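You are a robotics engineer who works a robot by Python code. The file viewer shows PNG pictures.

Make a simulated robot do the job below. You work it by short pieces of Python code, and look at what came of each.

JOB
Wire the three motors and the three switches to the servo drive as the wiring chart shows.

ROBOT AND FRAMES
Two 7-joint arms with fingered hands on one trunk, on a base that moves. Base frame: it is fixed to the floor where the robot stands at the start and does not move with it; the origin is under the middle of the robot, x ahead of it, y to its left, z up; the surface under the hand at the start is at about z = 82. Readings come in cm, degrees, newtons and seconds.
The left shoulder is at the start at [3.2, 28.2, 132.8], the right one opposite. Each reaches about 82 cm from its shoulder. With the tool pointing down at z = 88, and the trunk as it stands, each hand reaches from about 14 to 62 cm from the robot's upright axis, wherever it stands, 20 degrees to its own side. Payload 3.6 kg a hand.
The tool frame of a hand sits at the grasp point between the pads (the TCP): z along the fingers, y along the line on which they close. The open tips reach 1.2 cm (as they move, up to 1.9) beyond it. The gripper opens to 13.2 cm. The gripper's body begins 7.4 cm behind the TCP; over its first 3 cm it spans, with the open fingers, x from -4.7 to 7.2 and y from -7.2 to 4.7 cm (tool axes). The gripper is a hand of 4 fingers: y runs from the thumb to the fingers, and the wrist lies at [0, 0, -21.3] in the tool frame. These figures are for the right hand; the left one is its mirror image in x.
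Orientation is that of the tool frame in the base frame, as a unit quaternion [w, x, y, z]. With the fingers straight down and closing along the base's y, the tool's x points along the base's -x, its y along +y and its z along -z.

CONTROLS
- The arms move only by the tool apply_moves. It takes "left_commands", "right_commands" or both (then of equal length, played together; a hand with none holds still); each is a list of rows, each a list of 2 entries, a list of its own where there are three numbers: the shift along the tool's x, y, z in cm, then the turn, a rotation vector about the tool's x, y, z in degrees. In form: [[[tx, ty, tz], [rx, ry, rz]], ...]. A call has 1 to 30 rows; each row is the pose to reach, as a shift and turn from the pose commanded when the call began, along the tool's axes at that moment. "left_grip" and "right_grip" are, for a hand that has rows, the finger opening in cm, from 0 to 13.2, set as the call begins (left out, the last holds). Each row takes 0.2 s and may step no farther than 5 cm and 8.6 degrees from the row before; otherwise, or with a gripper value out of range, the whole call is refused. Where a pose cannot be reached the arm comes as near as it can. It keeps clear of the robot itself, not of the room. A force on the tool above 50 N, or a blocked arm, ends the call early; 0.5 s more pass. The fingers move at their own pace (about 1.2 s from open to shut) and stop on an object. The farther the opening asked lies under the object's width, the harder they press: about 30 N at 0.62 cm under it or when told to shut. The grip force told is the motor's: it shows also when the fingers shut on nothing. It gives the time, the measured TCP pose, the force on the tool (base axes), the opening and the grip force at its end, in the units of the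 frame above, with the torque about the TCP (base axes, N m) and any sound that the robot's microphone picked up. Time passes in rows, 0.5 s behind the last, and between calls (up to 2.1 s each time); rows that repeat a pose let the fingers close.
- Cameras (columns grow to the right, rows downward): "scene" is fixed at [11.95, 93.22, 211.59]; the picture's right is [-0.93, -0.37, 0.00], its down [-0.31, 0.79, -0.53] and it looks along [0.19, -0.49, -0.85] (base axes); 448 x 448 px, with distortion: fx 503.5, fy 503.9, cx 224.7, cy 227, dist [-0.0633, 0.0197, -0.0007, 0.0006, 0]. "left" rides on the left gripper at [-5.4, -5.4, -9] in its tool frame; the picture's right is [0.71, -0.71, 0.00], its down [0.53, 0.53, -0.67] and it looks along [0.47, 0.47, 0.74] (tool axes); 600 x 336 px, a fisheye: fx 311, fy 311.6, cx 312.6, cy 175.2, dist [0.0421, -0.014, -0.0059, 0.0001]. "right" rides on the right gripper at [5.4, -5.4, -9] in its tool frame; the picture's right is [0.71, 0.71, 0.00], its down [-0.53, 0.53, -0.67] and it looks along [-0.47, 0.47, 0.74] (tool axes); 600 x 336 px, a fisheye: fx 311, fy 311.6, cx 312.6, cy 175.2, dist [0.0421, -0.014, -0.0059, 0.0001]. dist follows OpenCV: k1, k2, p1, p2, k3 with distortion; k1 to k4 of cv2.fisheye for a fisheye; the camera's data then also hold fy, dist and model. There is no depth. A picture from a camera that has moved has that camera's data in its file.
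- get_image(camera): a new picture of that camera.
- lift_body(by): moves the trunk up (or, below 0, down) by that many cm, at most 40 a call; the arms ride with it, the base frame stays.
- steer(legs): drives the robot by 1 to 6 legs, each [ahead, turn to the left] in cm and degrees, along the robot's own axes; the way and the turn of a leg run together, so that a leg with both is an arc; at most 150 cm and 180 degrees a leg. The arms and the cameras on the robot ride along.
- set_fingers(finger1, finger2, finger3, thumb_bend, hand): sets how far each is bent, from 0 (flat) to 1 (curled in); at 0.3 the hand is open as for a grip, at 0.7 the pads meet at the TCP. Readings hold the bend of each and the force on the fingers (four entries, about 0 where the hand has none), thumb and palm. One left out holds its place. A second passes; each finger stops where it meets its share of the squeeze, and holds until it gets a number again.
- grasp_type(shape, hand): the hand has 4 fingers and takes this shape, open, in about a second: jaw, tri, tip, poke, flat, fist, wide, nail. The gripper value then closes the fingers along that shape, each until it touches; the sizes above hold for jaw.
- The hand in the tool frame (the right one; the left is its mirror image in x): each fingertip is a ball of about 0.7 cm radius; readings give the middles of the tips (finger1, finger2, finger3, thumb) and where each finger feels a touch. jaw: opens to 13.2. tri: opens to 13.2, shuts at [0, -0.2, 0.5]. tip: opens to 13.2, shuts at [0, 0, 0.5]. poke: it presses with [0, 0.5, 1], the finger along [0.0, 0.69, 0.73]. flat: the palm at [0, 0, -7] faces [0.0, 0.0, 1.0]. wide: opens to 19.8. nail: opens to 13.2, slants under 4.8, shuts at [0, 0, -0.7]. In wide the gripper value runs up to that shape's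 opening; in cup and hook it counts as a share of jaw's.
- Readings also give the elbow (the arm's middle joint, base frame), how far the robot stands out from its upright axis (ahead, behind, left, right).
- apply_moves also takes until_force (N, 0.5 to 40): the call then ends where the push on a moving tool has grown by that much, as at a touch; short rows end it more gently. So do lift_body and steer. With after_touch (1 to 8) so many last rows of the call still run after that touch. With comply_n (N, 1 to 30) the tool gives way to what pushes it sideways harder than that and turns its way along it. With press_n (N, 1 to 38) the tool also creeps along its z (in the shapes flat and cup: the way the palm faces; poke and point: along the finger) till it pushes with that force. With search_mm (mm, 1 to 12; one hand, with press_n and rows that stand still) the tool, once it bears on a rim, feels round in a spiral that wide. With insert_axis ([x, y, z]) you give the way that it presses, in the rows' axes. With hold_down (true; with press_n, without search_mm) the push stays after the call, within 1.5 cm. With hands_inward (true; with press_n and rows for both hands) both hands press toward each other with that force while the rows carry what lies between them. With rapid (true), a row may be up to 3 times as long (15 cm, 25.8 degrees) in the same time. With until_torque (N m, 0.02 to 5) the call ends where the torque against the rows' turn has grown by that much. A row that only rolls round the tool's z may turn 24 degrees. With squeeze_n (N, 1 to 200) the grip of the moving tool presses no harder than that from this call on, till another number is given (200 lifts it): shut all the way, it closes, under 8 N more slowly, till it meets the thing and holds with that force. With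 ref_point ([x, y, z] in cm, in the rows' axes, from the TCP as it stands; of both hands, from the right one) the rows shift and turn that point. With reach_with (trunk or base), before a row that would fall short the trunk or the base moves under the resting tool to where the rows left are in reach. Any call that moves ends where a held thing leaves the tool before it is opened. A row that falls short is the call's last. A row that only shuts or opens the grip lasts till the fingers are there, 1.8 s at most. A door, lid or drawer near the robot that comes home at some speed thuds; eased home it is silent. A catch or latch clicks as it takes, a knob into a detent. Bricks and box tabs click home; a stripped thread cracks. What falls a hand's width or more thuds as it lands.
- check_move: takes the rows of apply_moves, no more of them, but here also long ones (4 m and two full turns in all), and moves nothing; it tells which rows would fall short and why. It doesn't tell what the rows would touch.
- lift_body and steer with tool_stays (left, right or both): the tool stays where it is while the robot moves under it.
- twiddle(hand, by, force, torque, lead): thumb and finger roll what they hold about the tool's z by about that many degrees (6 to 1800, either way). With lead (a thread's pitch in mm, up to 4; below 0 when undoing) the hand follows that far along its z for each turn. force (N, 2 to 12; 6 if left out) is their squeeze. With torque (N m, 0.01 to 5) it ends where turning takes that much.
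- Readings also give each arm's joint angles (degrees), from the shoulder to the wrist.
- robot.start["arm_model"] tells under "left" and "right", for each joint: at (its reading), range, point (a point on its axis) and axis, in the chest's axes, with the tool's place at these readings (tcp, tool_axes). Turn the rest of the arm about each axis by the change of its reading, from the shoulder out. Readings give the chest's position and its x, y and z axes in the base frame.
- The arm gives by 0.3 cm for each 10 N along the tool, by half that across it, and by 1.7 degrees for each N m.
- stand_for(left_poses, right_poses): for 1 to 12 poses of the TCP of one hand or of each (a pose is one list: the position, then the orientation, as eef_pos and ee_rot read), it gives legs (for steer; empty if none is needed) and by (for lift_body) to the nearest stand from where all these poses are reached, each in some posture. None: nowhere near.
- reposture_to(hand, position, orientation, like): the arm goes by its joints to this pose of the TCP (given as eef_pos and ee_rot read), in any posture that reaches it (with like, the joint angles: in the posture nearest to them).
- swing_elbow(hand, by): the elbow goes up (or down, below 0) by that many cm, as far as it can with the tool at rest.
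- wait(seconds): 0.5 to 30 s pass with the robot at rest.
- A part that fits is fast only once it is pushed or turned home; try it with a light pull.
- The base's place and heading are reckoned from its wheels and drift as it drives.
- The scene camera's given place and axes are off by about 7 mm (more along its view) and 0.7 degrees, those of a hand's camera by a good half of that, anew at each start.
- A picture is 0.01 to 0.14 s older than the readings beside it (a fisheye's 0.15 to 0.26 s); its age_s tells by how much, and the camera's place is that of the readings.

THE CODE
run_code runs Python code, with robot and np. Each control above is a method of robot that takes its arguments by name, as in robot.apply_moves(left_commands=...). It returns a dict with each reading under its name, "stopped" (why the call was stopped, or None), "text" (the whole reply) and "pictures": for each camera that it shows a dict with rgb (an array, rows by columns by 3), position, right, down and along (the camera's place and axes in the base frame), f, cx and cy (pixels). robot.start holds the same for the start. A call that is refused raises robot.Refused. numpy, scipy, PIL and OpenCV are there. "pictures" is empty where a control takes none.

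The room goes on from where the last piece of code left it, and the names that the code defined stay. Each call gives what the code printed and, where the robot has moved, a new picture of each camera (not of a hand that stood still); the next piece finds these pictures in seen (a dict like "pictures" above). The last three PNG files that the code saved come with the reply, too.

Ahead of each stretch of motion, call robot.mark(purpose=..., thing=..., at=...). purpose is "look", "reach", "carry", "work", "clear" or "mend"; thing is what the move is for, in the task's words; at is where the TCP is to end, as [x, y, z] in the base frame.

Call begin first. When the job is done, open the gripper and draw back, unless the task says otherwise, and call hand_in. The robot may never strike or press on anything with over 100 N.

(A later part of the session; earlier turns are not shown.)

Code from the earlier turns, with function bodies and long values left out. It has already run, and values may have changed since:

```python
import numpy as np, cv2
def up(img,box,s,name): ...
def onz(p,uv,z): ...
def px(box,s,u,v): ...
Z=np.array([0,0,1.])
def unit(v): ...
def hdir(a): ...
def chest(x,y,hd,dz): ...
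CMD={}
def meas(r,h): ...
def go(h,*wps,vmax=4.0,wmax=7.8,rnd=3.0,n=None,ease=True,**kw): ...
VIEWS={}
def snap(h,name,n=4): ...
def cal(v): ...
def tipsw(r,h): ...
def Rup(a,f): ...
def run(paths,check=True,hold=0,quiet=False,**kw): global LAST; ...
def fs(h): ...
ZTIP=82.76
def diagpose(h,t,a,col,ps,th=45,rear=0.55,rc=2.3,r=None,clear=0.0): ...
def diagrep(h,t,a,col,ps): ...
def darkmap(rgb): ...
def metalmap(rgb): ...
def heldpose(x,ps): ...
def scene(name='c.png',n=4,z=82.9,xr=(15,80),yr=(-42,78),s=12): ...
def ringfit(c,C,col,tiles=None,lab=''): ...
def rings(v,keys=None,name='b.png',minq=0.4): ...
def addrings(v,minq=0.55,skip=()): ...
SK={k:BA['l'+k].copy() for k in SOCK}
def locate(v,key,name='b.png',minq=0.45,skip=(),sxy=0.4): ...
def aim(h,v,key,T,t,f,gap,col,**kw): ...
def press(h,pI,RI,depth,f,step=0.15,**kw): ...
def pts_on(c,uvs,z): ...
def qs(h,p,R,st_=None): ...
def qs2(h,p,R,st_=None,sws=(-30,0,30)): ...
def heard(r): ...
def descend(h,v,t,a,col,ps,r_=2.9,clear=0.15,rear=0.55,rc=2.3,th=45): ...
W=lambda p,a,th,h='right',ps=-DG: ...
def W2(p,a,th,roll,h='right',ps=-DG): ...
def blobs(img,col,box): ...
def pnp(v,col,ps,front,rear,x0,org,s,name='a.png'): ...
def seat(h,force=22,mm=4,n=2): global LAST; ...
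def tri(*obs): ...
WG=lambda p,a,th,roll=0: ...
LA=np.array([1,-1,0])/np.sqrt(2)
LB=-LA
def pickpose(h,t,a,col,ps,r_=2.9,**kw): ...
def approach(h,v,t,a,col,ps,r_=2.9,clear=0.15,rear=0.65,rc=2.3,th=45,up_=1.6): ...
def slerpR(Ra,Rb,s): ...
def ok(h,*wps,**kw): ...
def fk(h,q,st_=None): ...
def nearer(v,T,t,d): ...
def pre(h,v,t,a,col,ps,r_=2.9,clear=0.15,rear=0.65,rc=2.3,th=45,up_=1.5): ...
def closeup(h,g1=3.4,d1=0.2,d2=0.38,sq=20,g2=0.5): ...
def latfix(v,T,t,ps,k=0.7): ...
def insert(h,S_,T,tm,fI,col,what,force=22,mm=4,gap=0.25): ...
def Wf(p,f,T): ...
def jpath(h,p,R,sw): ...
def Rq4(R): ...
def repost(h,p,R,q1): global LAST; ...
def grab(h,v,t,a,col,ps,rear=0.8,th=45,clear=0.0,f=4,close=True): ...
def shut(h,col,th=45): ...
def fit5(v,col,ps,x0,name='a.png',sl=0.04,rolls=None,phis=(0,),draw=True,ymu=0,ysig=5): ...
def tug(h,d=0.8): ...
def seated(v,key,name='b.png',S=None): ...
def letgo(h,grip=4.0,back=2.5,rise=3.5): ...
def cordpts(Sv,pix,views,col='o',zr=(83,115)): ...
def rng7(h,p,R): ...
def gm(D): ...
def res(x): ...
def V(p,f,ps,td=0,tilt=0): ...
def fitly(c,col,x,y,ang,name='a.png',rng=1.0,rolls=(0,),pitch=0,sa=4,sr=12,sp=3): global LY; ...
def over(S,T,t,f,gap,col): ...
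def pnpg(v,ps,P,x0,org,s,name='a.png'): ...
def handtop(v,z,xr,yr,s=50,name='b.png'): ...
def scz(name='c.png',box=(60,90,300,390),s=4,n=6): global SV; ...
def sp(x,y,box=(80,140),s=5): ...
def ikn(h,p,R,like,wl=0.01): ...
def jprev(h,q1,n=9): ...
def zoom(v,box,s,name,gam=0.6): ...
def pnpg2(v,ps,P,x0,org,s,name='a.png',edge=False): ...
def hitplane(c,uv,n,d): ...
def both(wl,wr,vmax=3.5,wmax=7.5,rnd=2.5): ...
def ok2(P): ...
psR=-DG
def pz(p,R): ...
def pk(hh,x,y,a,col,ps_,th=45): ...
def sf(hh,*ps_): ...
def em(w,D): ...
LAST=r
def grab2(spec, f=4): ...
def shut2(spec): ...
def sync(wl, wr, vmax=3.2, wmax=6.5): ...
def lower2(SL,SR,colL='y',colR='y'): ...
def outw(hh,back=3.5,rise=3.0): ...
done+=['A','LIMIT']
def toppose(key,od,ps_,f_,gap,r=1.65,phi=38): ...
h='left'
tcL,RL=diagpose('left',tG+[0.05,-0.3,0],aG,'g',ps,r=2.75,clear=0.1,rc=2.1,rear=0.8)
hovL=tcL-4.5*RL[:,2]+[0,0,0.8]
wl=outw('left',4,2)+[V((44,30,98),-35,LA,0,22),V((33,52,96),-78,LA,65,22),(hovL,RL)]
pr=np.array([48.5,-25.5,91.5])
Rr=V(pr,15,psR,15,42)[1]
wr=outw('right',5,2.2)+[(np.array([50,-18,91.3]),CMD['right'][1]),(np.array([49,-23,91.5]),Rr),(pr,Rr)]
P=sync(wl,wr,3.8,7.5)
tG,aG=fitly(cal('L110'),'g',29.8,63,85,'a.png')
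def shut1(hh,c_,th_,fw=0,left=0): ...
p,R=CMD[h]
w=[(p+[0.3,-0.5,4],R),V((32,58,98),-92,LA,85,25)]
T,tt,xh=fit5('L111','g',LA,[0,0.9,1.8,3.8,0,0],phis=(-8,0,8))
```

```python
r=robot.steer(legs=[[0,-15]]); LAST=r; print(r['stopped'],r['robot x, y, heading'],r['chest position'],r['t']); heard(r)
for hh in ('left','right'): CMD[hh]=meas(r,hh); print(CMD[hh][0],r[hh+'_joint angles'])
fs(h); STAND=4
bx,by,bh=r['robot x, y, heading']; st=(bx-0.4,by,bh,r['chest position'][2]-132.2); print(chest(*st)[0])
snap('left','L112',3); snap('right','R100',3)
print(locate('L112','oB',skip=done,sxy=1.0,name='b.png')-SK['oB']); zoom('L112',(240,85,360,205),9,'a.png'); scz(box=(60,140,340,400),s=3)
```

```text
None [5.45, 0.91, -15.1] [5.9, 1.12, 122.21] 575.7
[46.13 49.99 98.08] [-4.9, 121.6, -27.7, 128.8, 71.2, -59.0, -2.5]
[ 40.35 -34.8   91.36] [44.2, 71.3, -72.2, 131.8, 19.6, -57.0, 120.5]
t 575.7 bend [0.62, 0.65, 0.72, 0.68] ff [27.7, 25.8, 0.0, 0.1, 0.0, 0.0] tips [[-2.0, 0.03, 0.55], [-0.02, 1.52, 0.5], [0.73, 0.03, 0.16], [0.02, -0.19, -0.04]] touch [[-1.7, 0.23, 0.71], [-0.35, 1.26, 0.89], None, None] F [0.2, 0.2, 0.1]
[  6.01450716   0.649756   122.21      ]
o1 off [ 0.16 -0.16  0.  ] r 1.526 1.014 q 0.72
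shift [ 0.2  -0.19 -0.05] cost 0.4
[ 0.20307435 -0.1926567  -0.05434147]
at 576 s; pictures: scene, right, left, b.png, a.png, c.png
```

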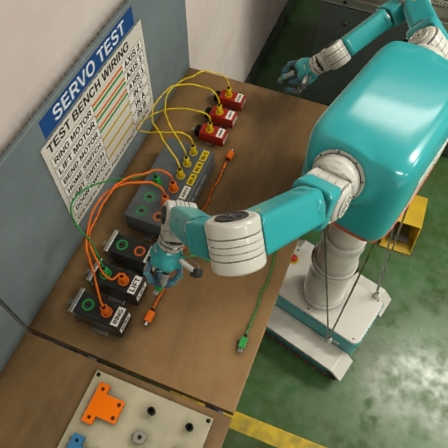

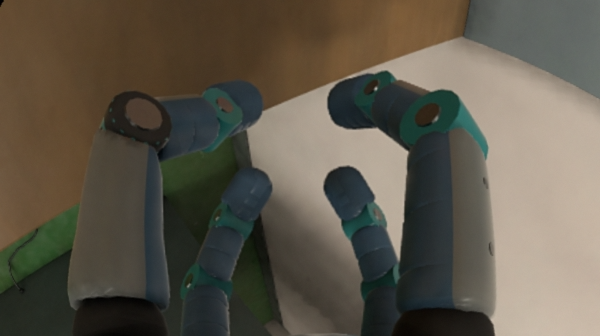

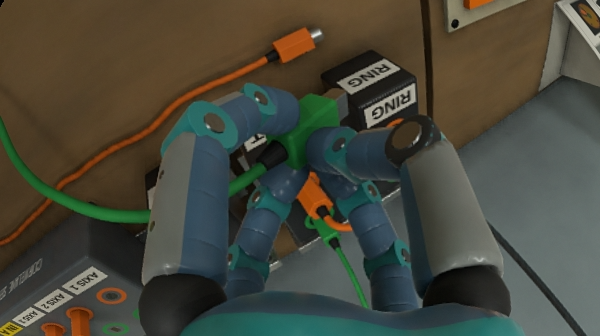

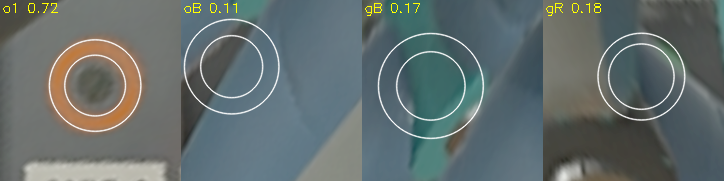

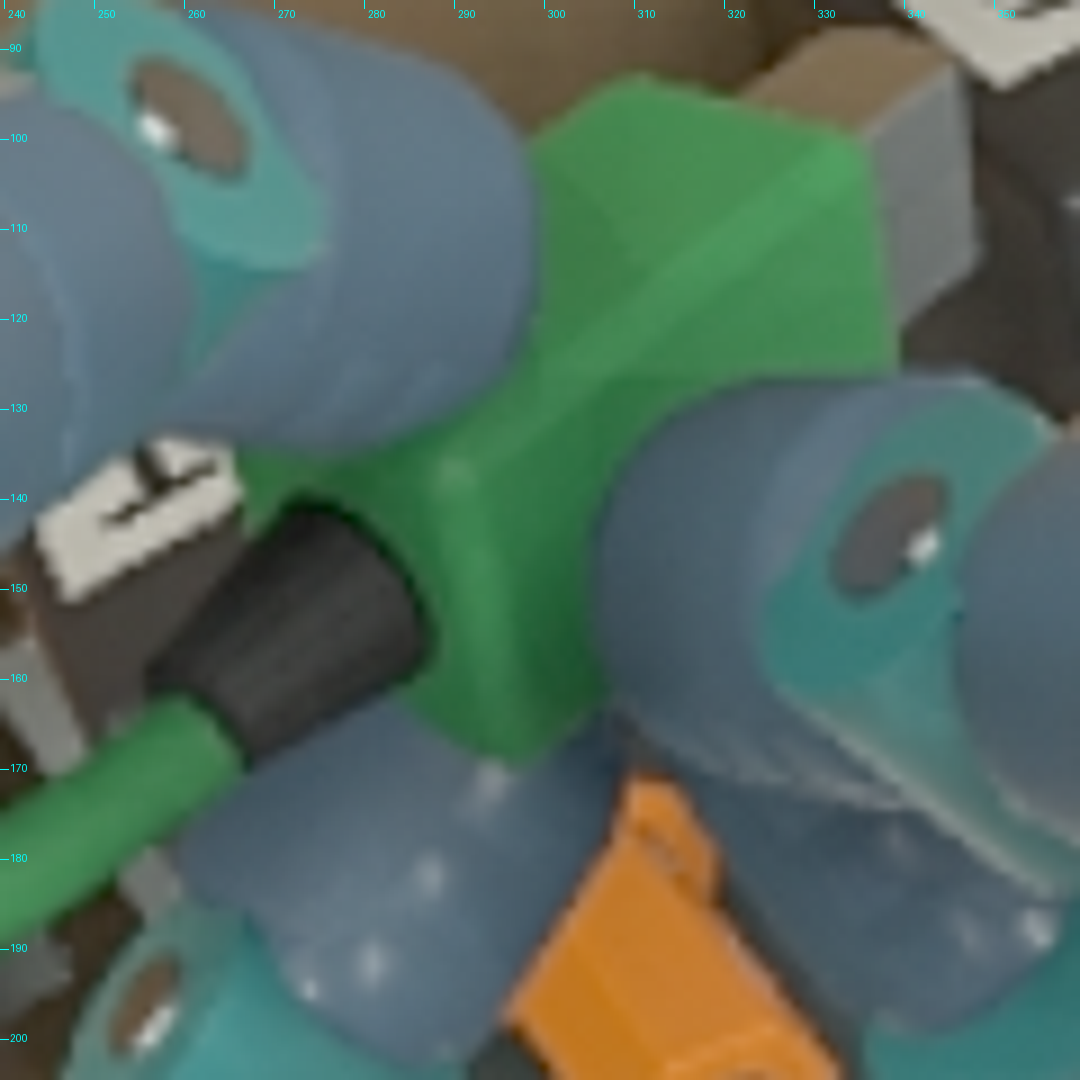

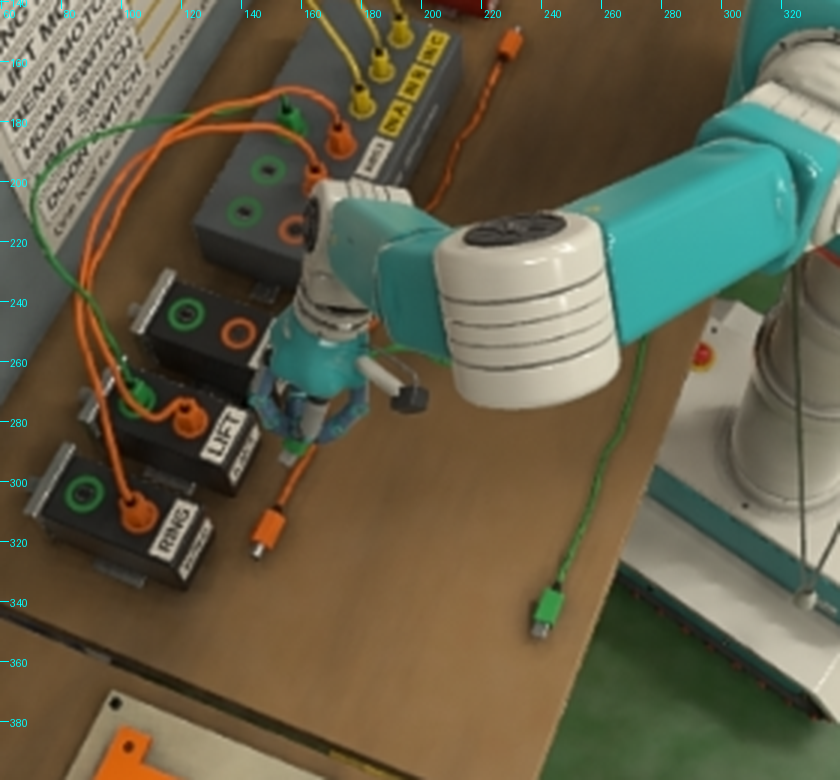

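```python
P_={'ftn':(868,135),'fbn':(630,68),'rtn':(455,470),'rtf':(512,780),'ptn':(965,50),'pbn':(835,20),'ptf':(982,262),'boot':(200,722)}
T,tt,xh=pnpg2('L112',LA,P_,xh,(240,85),9,'a.png')
f=-90; od=np.array([0.2,-0.1,-0.05]); pE,RE=over(SK['g2']+od,T,tt,f,2.0,'g'); print(pE,np.degrees(np.arctan2(RE[1,2],RE[0,2])))
w=[V((50,40,99),-100,LA,-100,12),Wf((56,32.5,97.5),-95,T),(np.array([63.3,30,96]),RE),(pE+[0,0.5,0.6],RE),(pE,RE)]
print(ok(h,*w)); 
for x in w: print(rng7(h,*x))
```

```text
res [ 0.6 -1.   0.8 -1.1 -0.8 -0.4  0.1  1.8 -0.6  1.1  0.7  0.8 -1.4 -0.9
  0.6 -0.6  0.3 -1.3 -0.9] phi 37.9 yaw -5.0 roll -3.6
tip [ 0.37 -1.02  3.39]
[63.70278543 24.07327623 94.18017357] -86.85887677744688
every row is in reach
d39 sw -30..60 j7 -54..-23
d46 sw -40..40 j7 -67..-34
d51 sw -40..30 j7 -54..-32
d50 sw -40..30 j7 -48..-27
d50 sw -40..30 j7 -48..-27
at 576 s; pictures: scene, a.png
```

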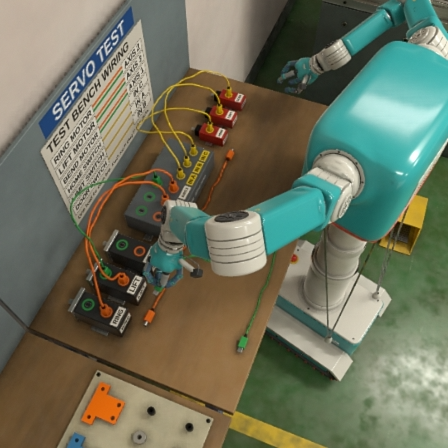

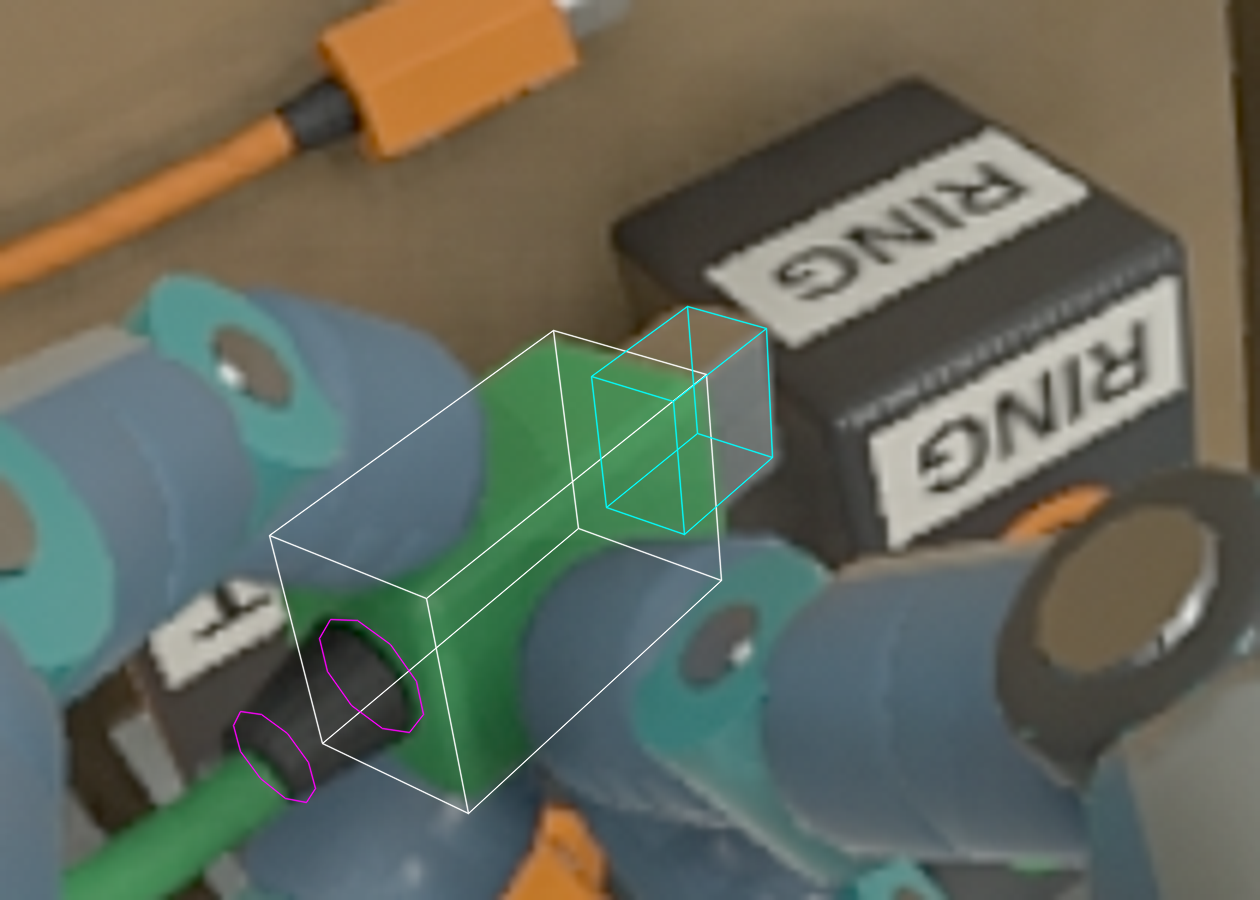

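```python
robot.mark(purpose='carry',thing='green lead to AXIS 2',at=pE.round(1).tolist())
r=go(h,*w,vmax=2.6,wmax=6,rnd=2,hold=1); fs(h)
snap(h,'L113'); zoom('L113',(240,85,360,205),9,'a.png'); scz(box=(60,100,340,400),s=3); up(VIEWS['L113']['rgb'],(0,0,600,336),2,'b.png')
```

```text
left at [63.67 24.17 94.06] err [-0.03  0.1  -0.12] ang 0.52 F [-0.2, 0.0, -0.2] elbow [36.31, 49.25, 113.17] q [32.7, 65.8, -31.8, 82.7, 105.5, -68.2, -27.1]
t 580.0 bend [0.62, 0.65, 0.72, 0.68] ff [28.2, 27.5, 0.0, 0.1, 0.1, 0.0] tips [[-2.0, 0.03, 0.55], [-0.02, 1.52, 0.5], [0.73, 0.03, 0.16], [0.02, -0.19, -0.04]] touch [[-1.66, 0.17, 0.76], [-0.34, 1.34, 0.82], None, None] F [-0.2, 0.0, -0.2]
at 580 s; pictures: scene, left, a.png, c.png, b.png
```

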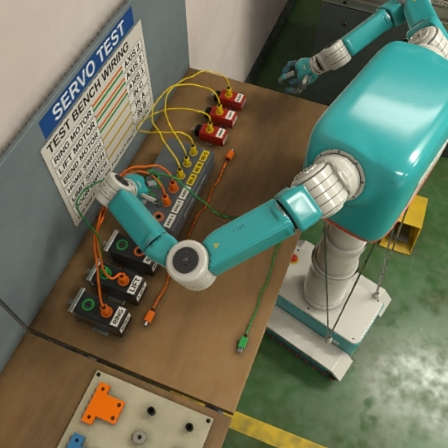

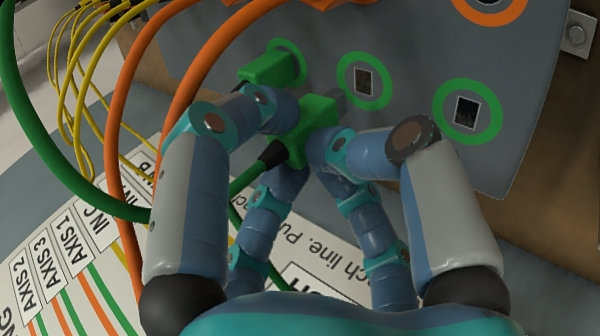

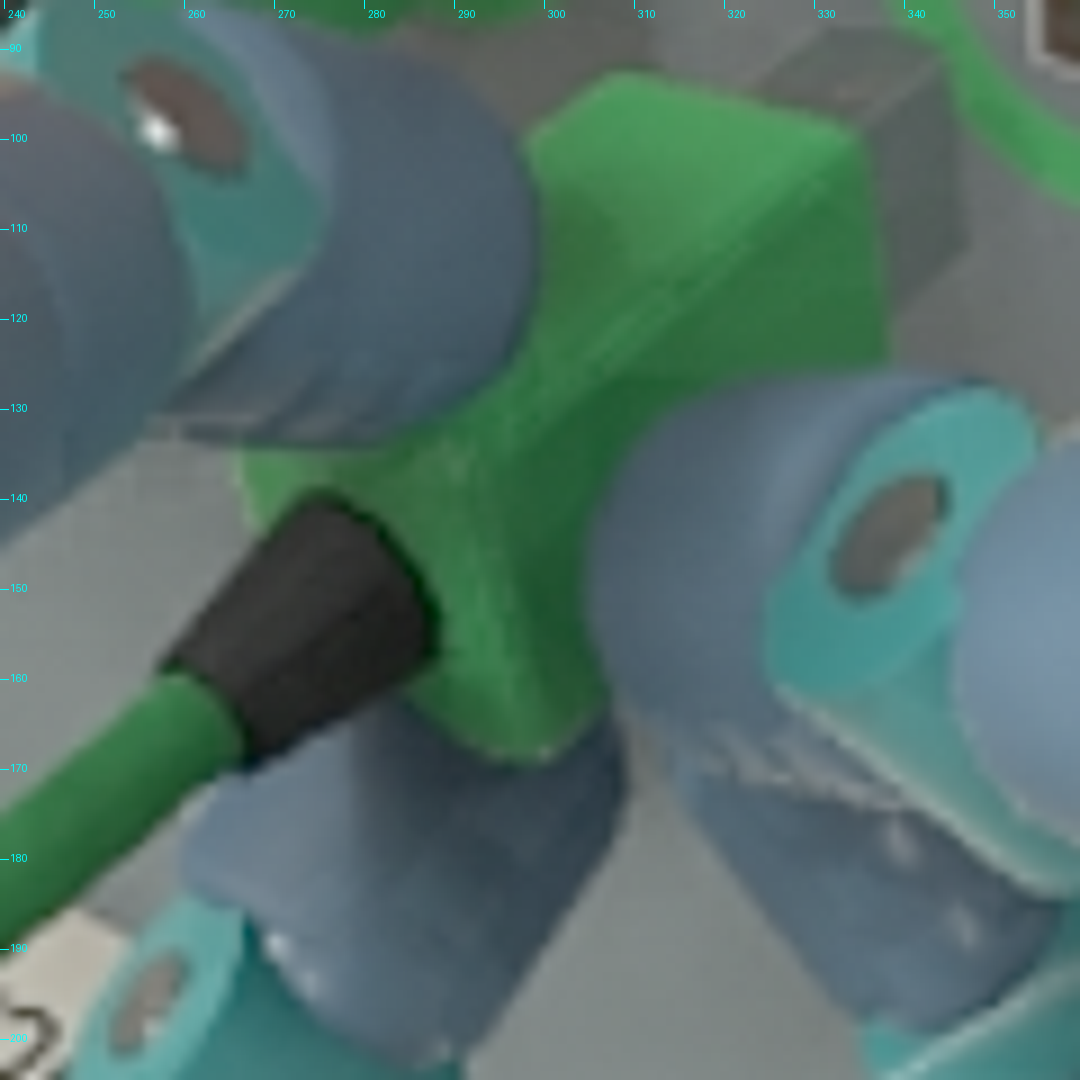

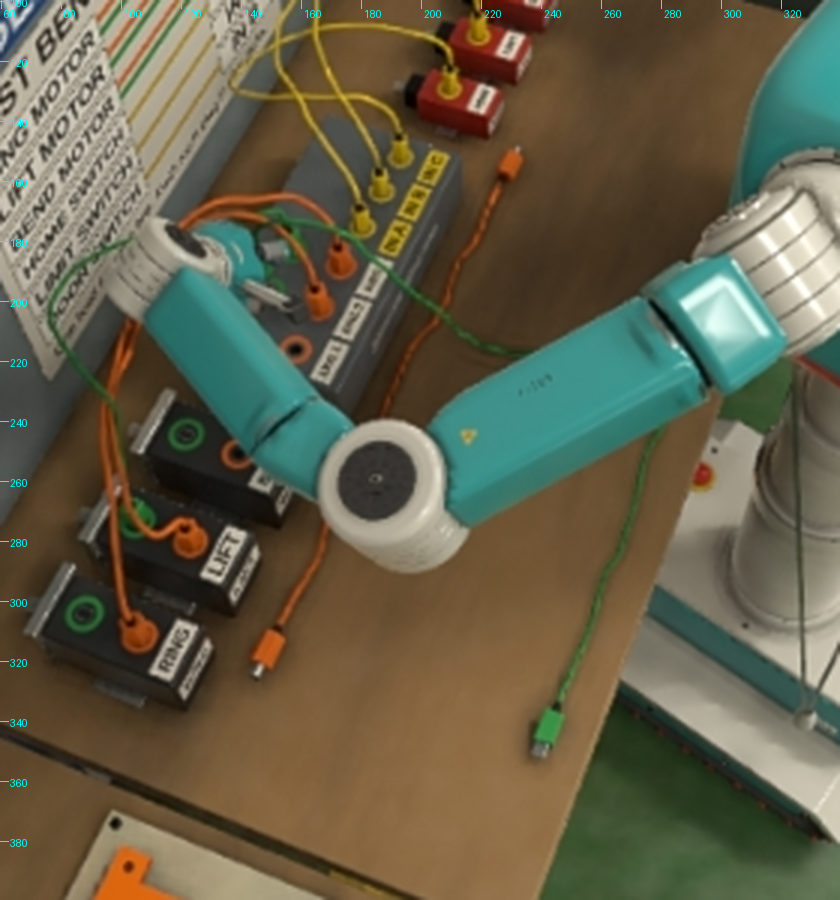

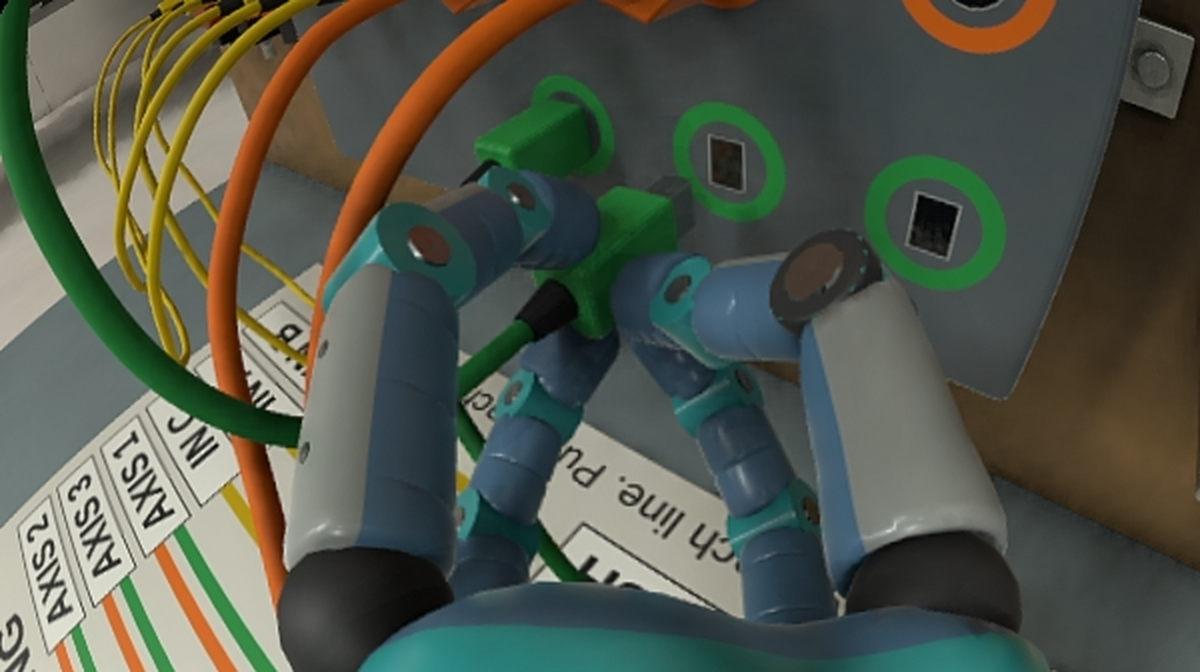

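```python
P_={'ftn':(862,132),'fbn':(615,65),'rtn':(460,465),'rtf':(520,778),'ptn':(955,45),'pbn':(825,18),'ptf':(972,255),'boot':(205,718)}
T,tt,xh=pnpg2('L113',LA,P_,xh,(240,85),9,'a.png')
p,R,S_=aim(h,'L113','g2',T,tt,f,0.4,'g',skip=done)
cc=cal('L113'); q4=np.array([onz(cc,px((0,0),2,*u),S_[2]) for u in [(709,131),(744,141),(746,192),(711,180)]]); print(q4.round(2),q4.mean(0).round(2),S_.round(2))
r=insert(h,S_,T,tt,f,'g','green plug into AXIS 2')
snap(h,'L114',2); zoom('L114',(220,50,420,230),5,'b.png',gam=0.8)
```

```text
res [ 0.5 -1.3  1.4 -0.9 -0.7 -0.4 -0.1  1.7 -0.7  1.   0.4  0.7 -1.4 -0.7
  0.7 -0.3  0.3 -1.2 -1. ] phi 36.7 yaw -4.9 roll -4.0
tip [ 0.33 -0.98  3.44]
g2 off [0.02 0.09 0.  ] r 1.615 1.117 q 0.98
g1 off [-0.04  0.1   0.  ] r 1.614 1.114 q 1.00
shift [ 0.08  0.04 -0.11] cost 2.1
tip - socket [ 0.12 -0.14  1.94] tilt 1.6 [ 0.5 -1.5]
[[62.52 22.49 88.9 ]
 [62.55 23.47 88.9 ]
 [63.95 23.53 88.9 ]
 [63.9  22.5  88.9 ]] [63.23 23.   88.9 ] [63.35 22.85 88.9 ]
[63.65 24.47 90.97] moved [ 0.07  0.32 -1.54] stopped stopped in row 2 (left hand): it sank and bears again, or is held from two sides; the commanded pose is now the measured one
t 587.7 bend [0.62, 0.66, 0.72, 0.68] ff [29.0, 25.5, 0.0, 0.0, 0.1, 0.1] tips [[-2.0, 0.03, 0.55], [0.05, 1.4, 0.53], [0.73, 0.03, 0.16], [0.02, -0.19, -0.04]] touch [[-1.81, 0.25, 0.71], [-0.28, 1.36, 0.86], None, None] F [-2.3, 0.1, 3.2]
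HEARD heard: snap
at 588 s; pictures: scene, left, a.png, b.png
```

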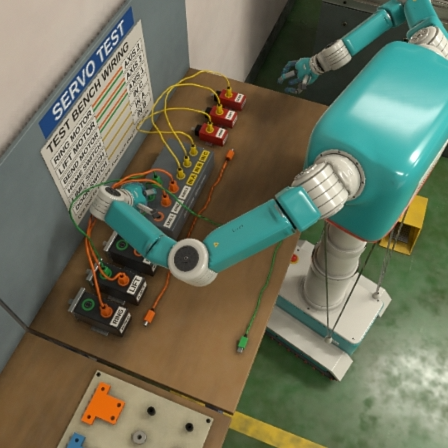

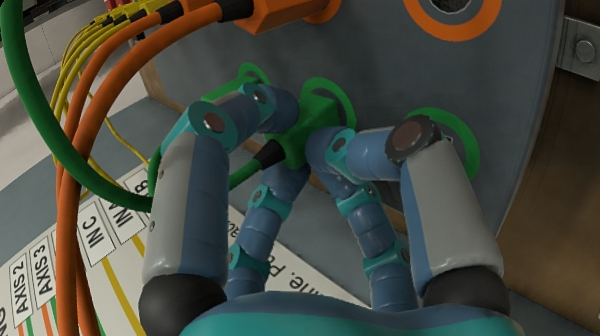

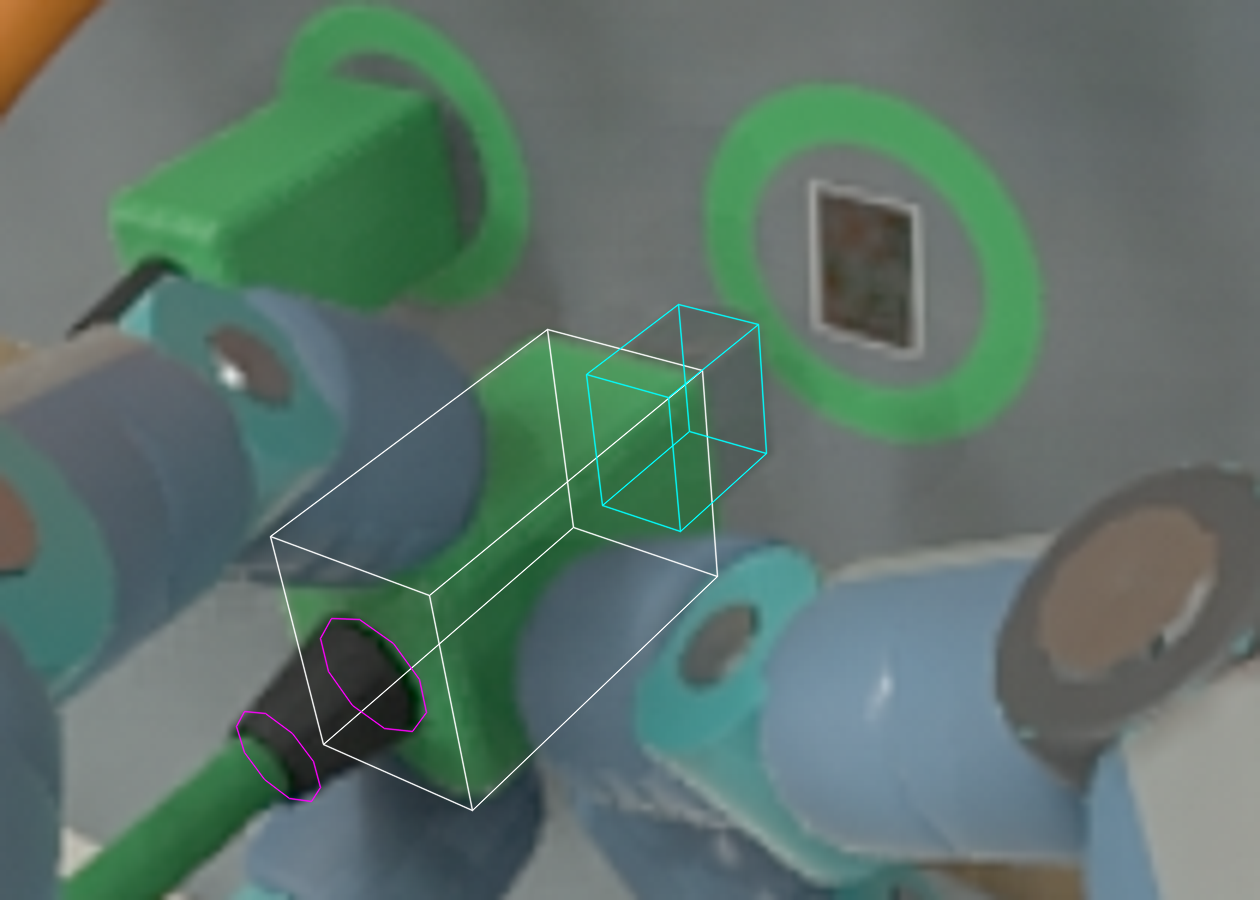

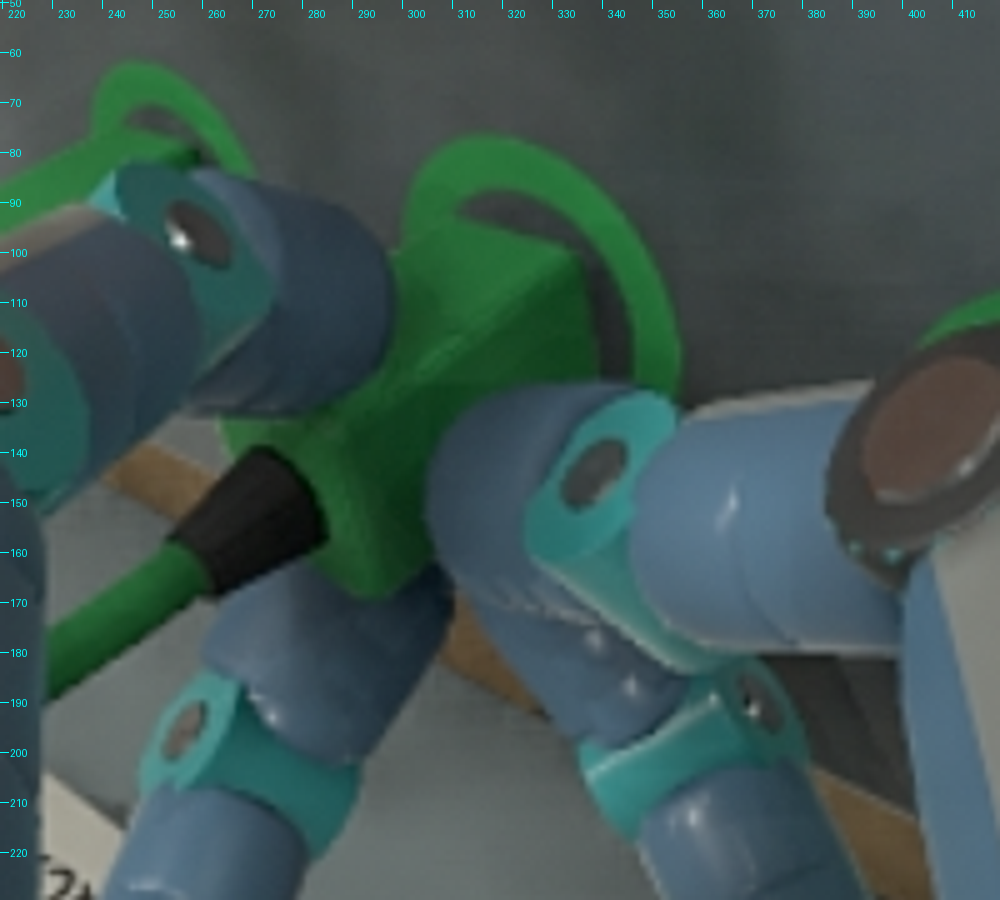

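```python
done+=['g2']; p,R=CMD[h]
robot.mark(purpose='clear',thing='green plug in AXIS 2',at=[50,30,98])
r=run({h:[(p+[0,0,0.05],R),(p+[0,0,0.3],R)]},left_grip=3.6,quiet=True); fs(h)
w=[(p+[0,0.6,1.2],R),(p+[0,5,3.8],R),(np.array([56,32,96.5]),R),V((44,27,98),80,LB,-100,30),V((34,19,95),75,LB,-105,36)]
print(ok(h,*w,vmax=3,rnd=1.5))
robot.mark(purpose='reach',thing='free plug of the green lead in AXIS 2',at=[29,7,85])
r=go(h,*w,vmax=3,rnd=1.5,left_grip=4.1); fs(h); snap(h,'L115',3); SV=scene('c.png'); handtop('L115',82.8,(15,50),(-15,35),s=20)
```

```text
t 590.5 bend [0.59, 0.59, 0.59, 0.59] ff [0.3, 0.0, 0.0, 0.1, 3.6, 0.0] tips [[-2.6, -0.01, 0.45], [0.05, 2.46, 0.59], [2.5, 0.01, 0.49], [0.08, -2.27, 0.46]] touch [None, None, None, [0.36, -2.39, 1.26]] F [0.2, -1.2, 4.4]
every row is in reach
left at [34.16 18.82 95.02] err [ 0.16 -0.18  0.02] ang 0.47 F [0.4, 0.4, -0.1] elbow [26.53, 57.09, 118.82] q [1.8, 85.3, -25.1, 143.9, 90.9, -51.0, 3.0]
t 594.0 bend [0.57, 0.57, 0.58, 0.58] ff [0.0, 0.0, 0.0, 0.1, 0.0, 0.0] tips [[-2.76, -0.02, 0.5], [-0.04, 2.63, 0.49], [2.71, -0.01, 0.49], [-0.03, -2.7, 0.64]] touch None F [0.4, 0.4, -0.1]
at 594 s; pictures: scene, left, c.png, b.png
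```

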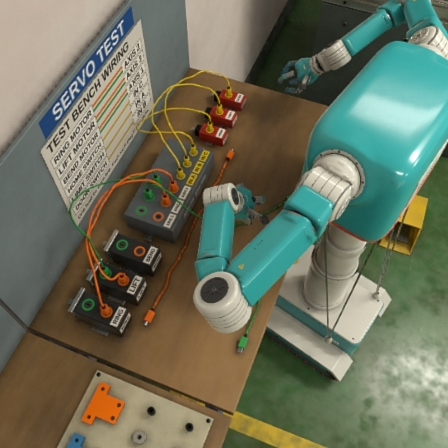

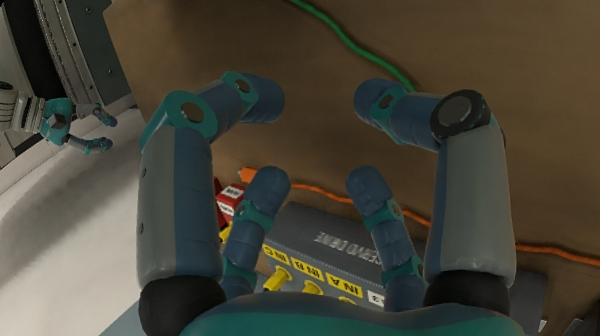

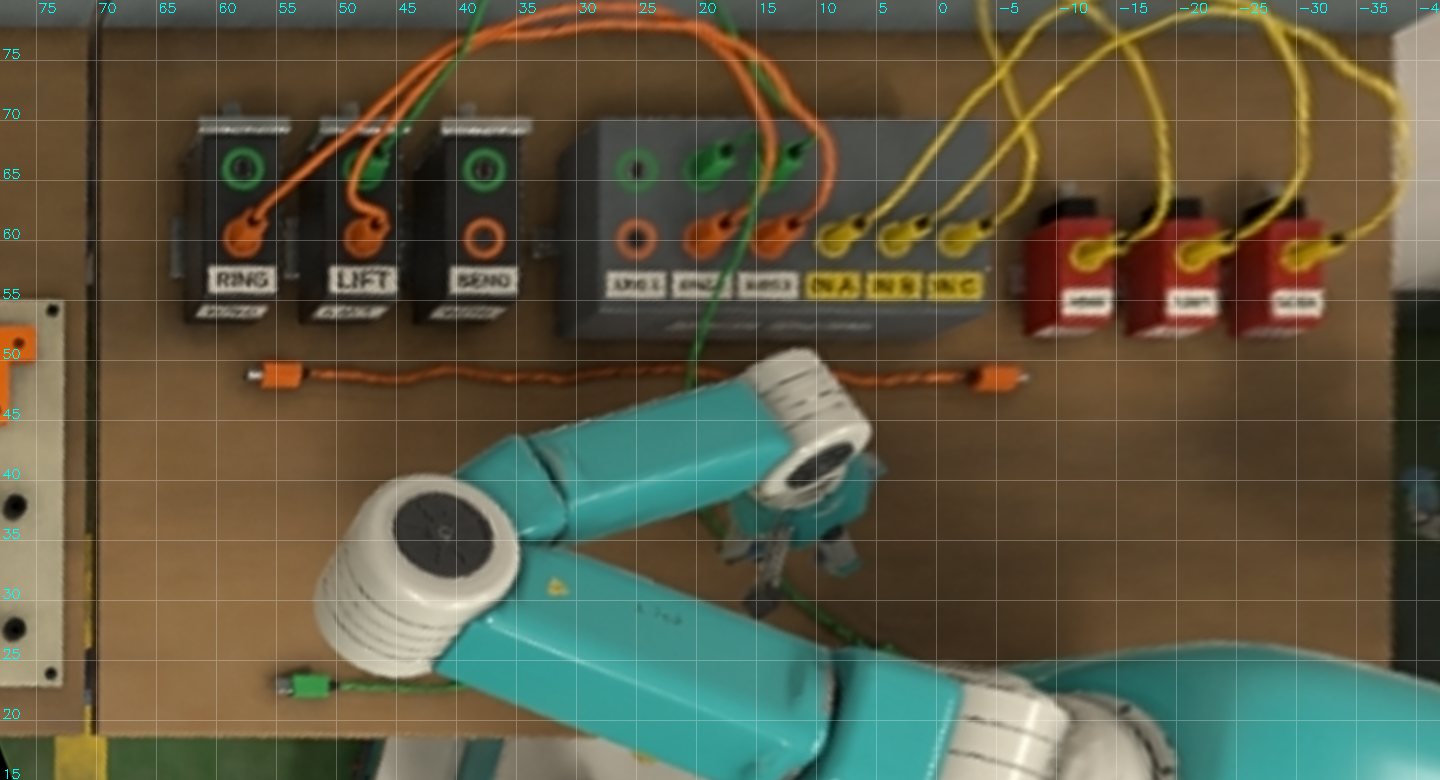

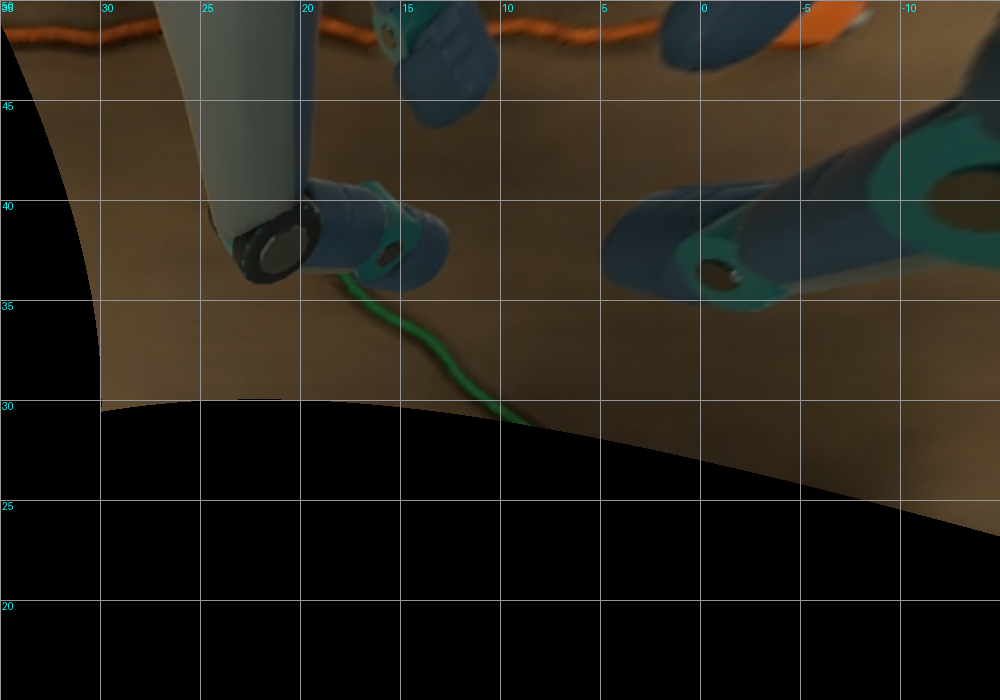

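```python
aG=-116; tG=np.array([25.1,3.6,82.75])+1.46*hdir(aG)
tcL,RL=diagpose('left',tG,aG,'g',LB,r=2.75,clear=0.1,rc=2.1,rear=0.8); hovL=tcL-4.5*RL[:,2]+[0,0,0.8]
print(hovL,rng7(h,hovL,RL),rng7(h,tcL,RL)); print(ok(h,(hovL,RL),(tcL,RL)))
```

```text
[26.54090635  6.55429582 88.57053391] d27 sw -40..50 j7 -0..148 d30 sw -40..50 j7 2..151
every row is in reach
at 594 s; pictures: scene
```

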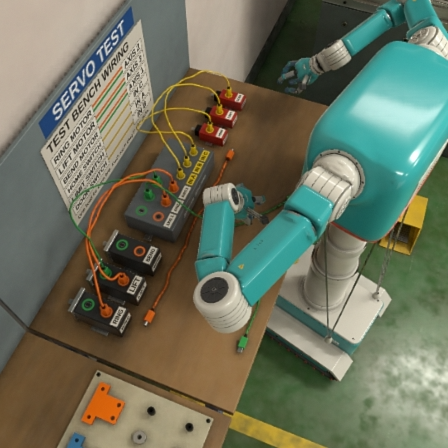

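```python
robot.mark(purpose='reach',thing='free plug of the green lead in AXIS 2',at=tcL.round(1).tolist())
r=go(h,(hovL,RL),vmax=3,hold=1); snap(h,'L116'); tG,aG=fitly(cal('L116'),'g',25.1,3.6,-116,'a.png',rng=2.0,sa=10,rolls=(0,90)); handtop('L116',82.4,(18,34),(-6,16),s=40)
```

```text
left at [26.68  6.33 88.55] err [ 0.14 -0.22 -0.02] ang 0.48 F [-1.4, 0.1, -0.6] elbow [27.45, 48.02, 101.46] q [8.8, 50.9, -47.1, 138.4, 65.6, -61.8, 6.4]
plug centre [25.02  3.39] z 82.74 ang -122.9 roll 1 pitch -2 score 287
at 596 s; pictures: scene, left, a.png, b.png
```

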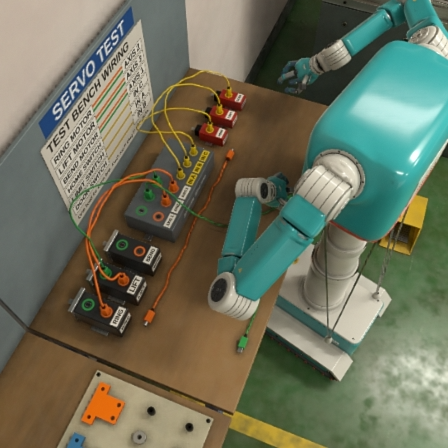

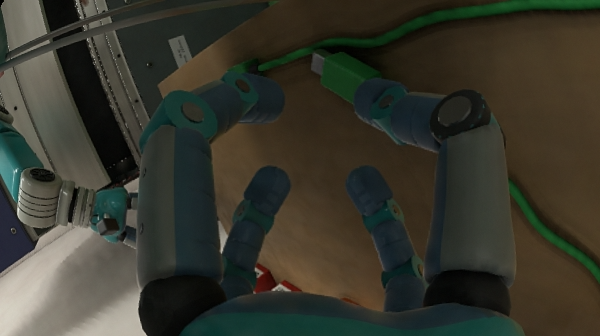

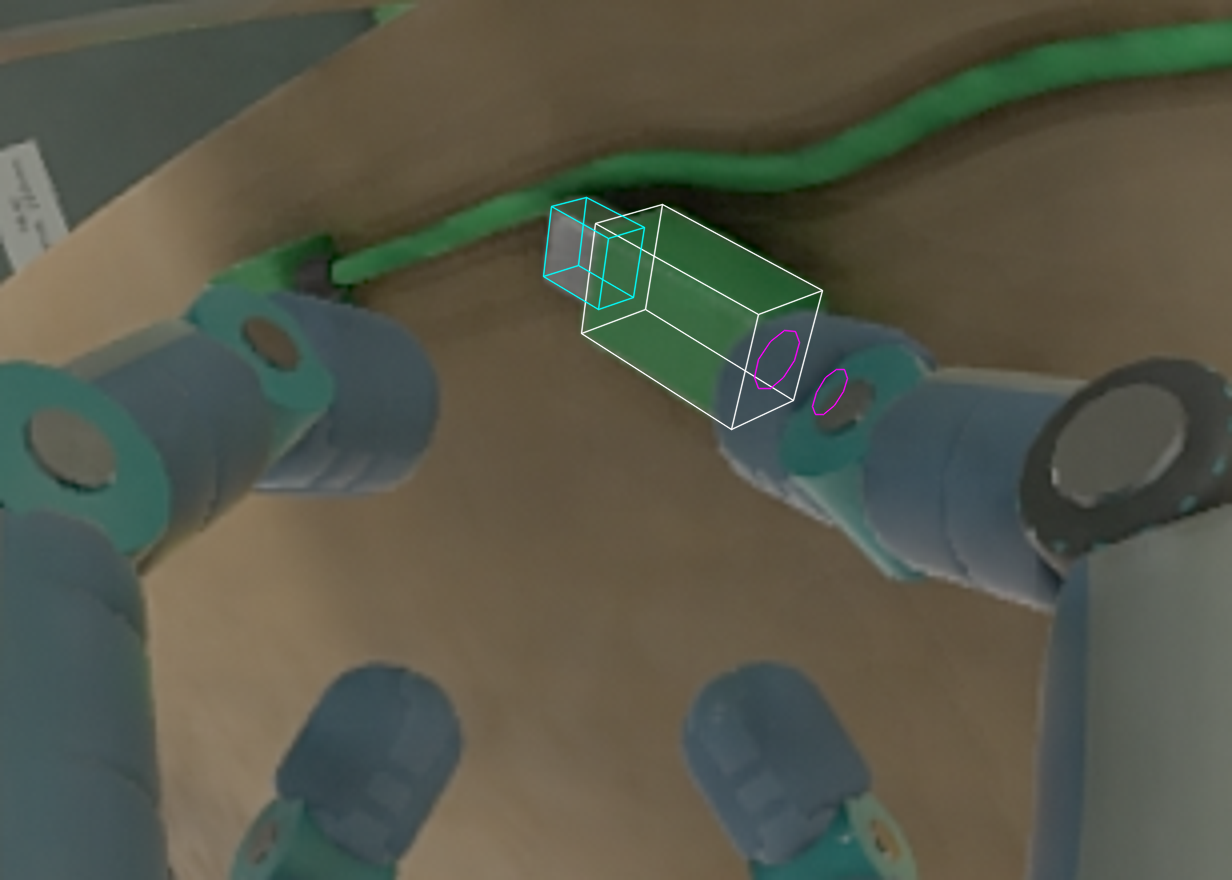

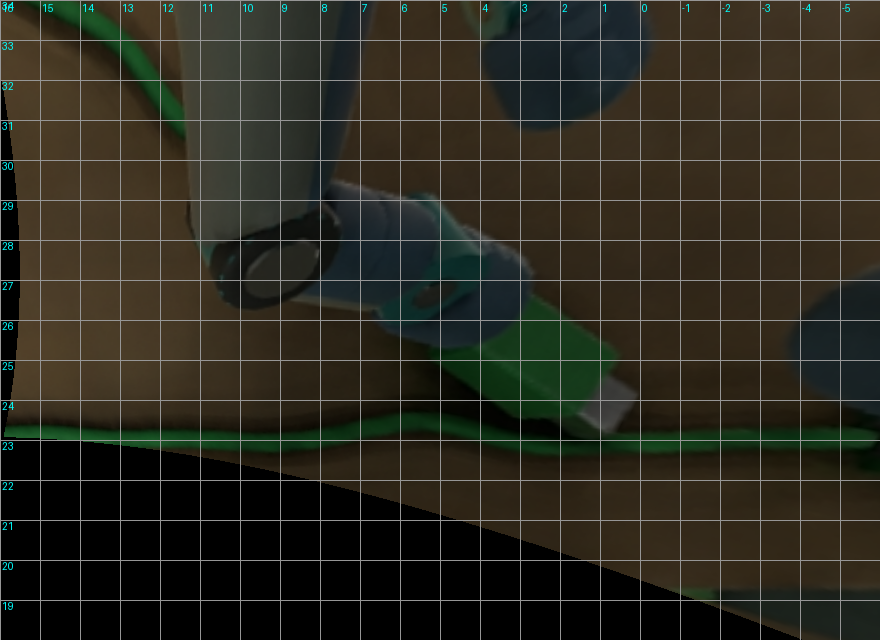

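```python
grab2({'left':('L116',tG,aG+1,'g',LB,46,0.42*hdir(-33))})
```

```text
left tips z [85.74 85.7  82.95 82.88] F [-0.7, -0.8, 1.2] None
plug centre [25.3   2.78] z 82.93 ang -122.7 roll 3 pitch 3 score 418
rear tips from rear end 0.40, plug left of middle by 0.22, heading off -0.7
at 598 s; pictures: scene, left, a.png
```

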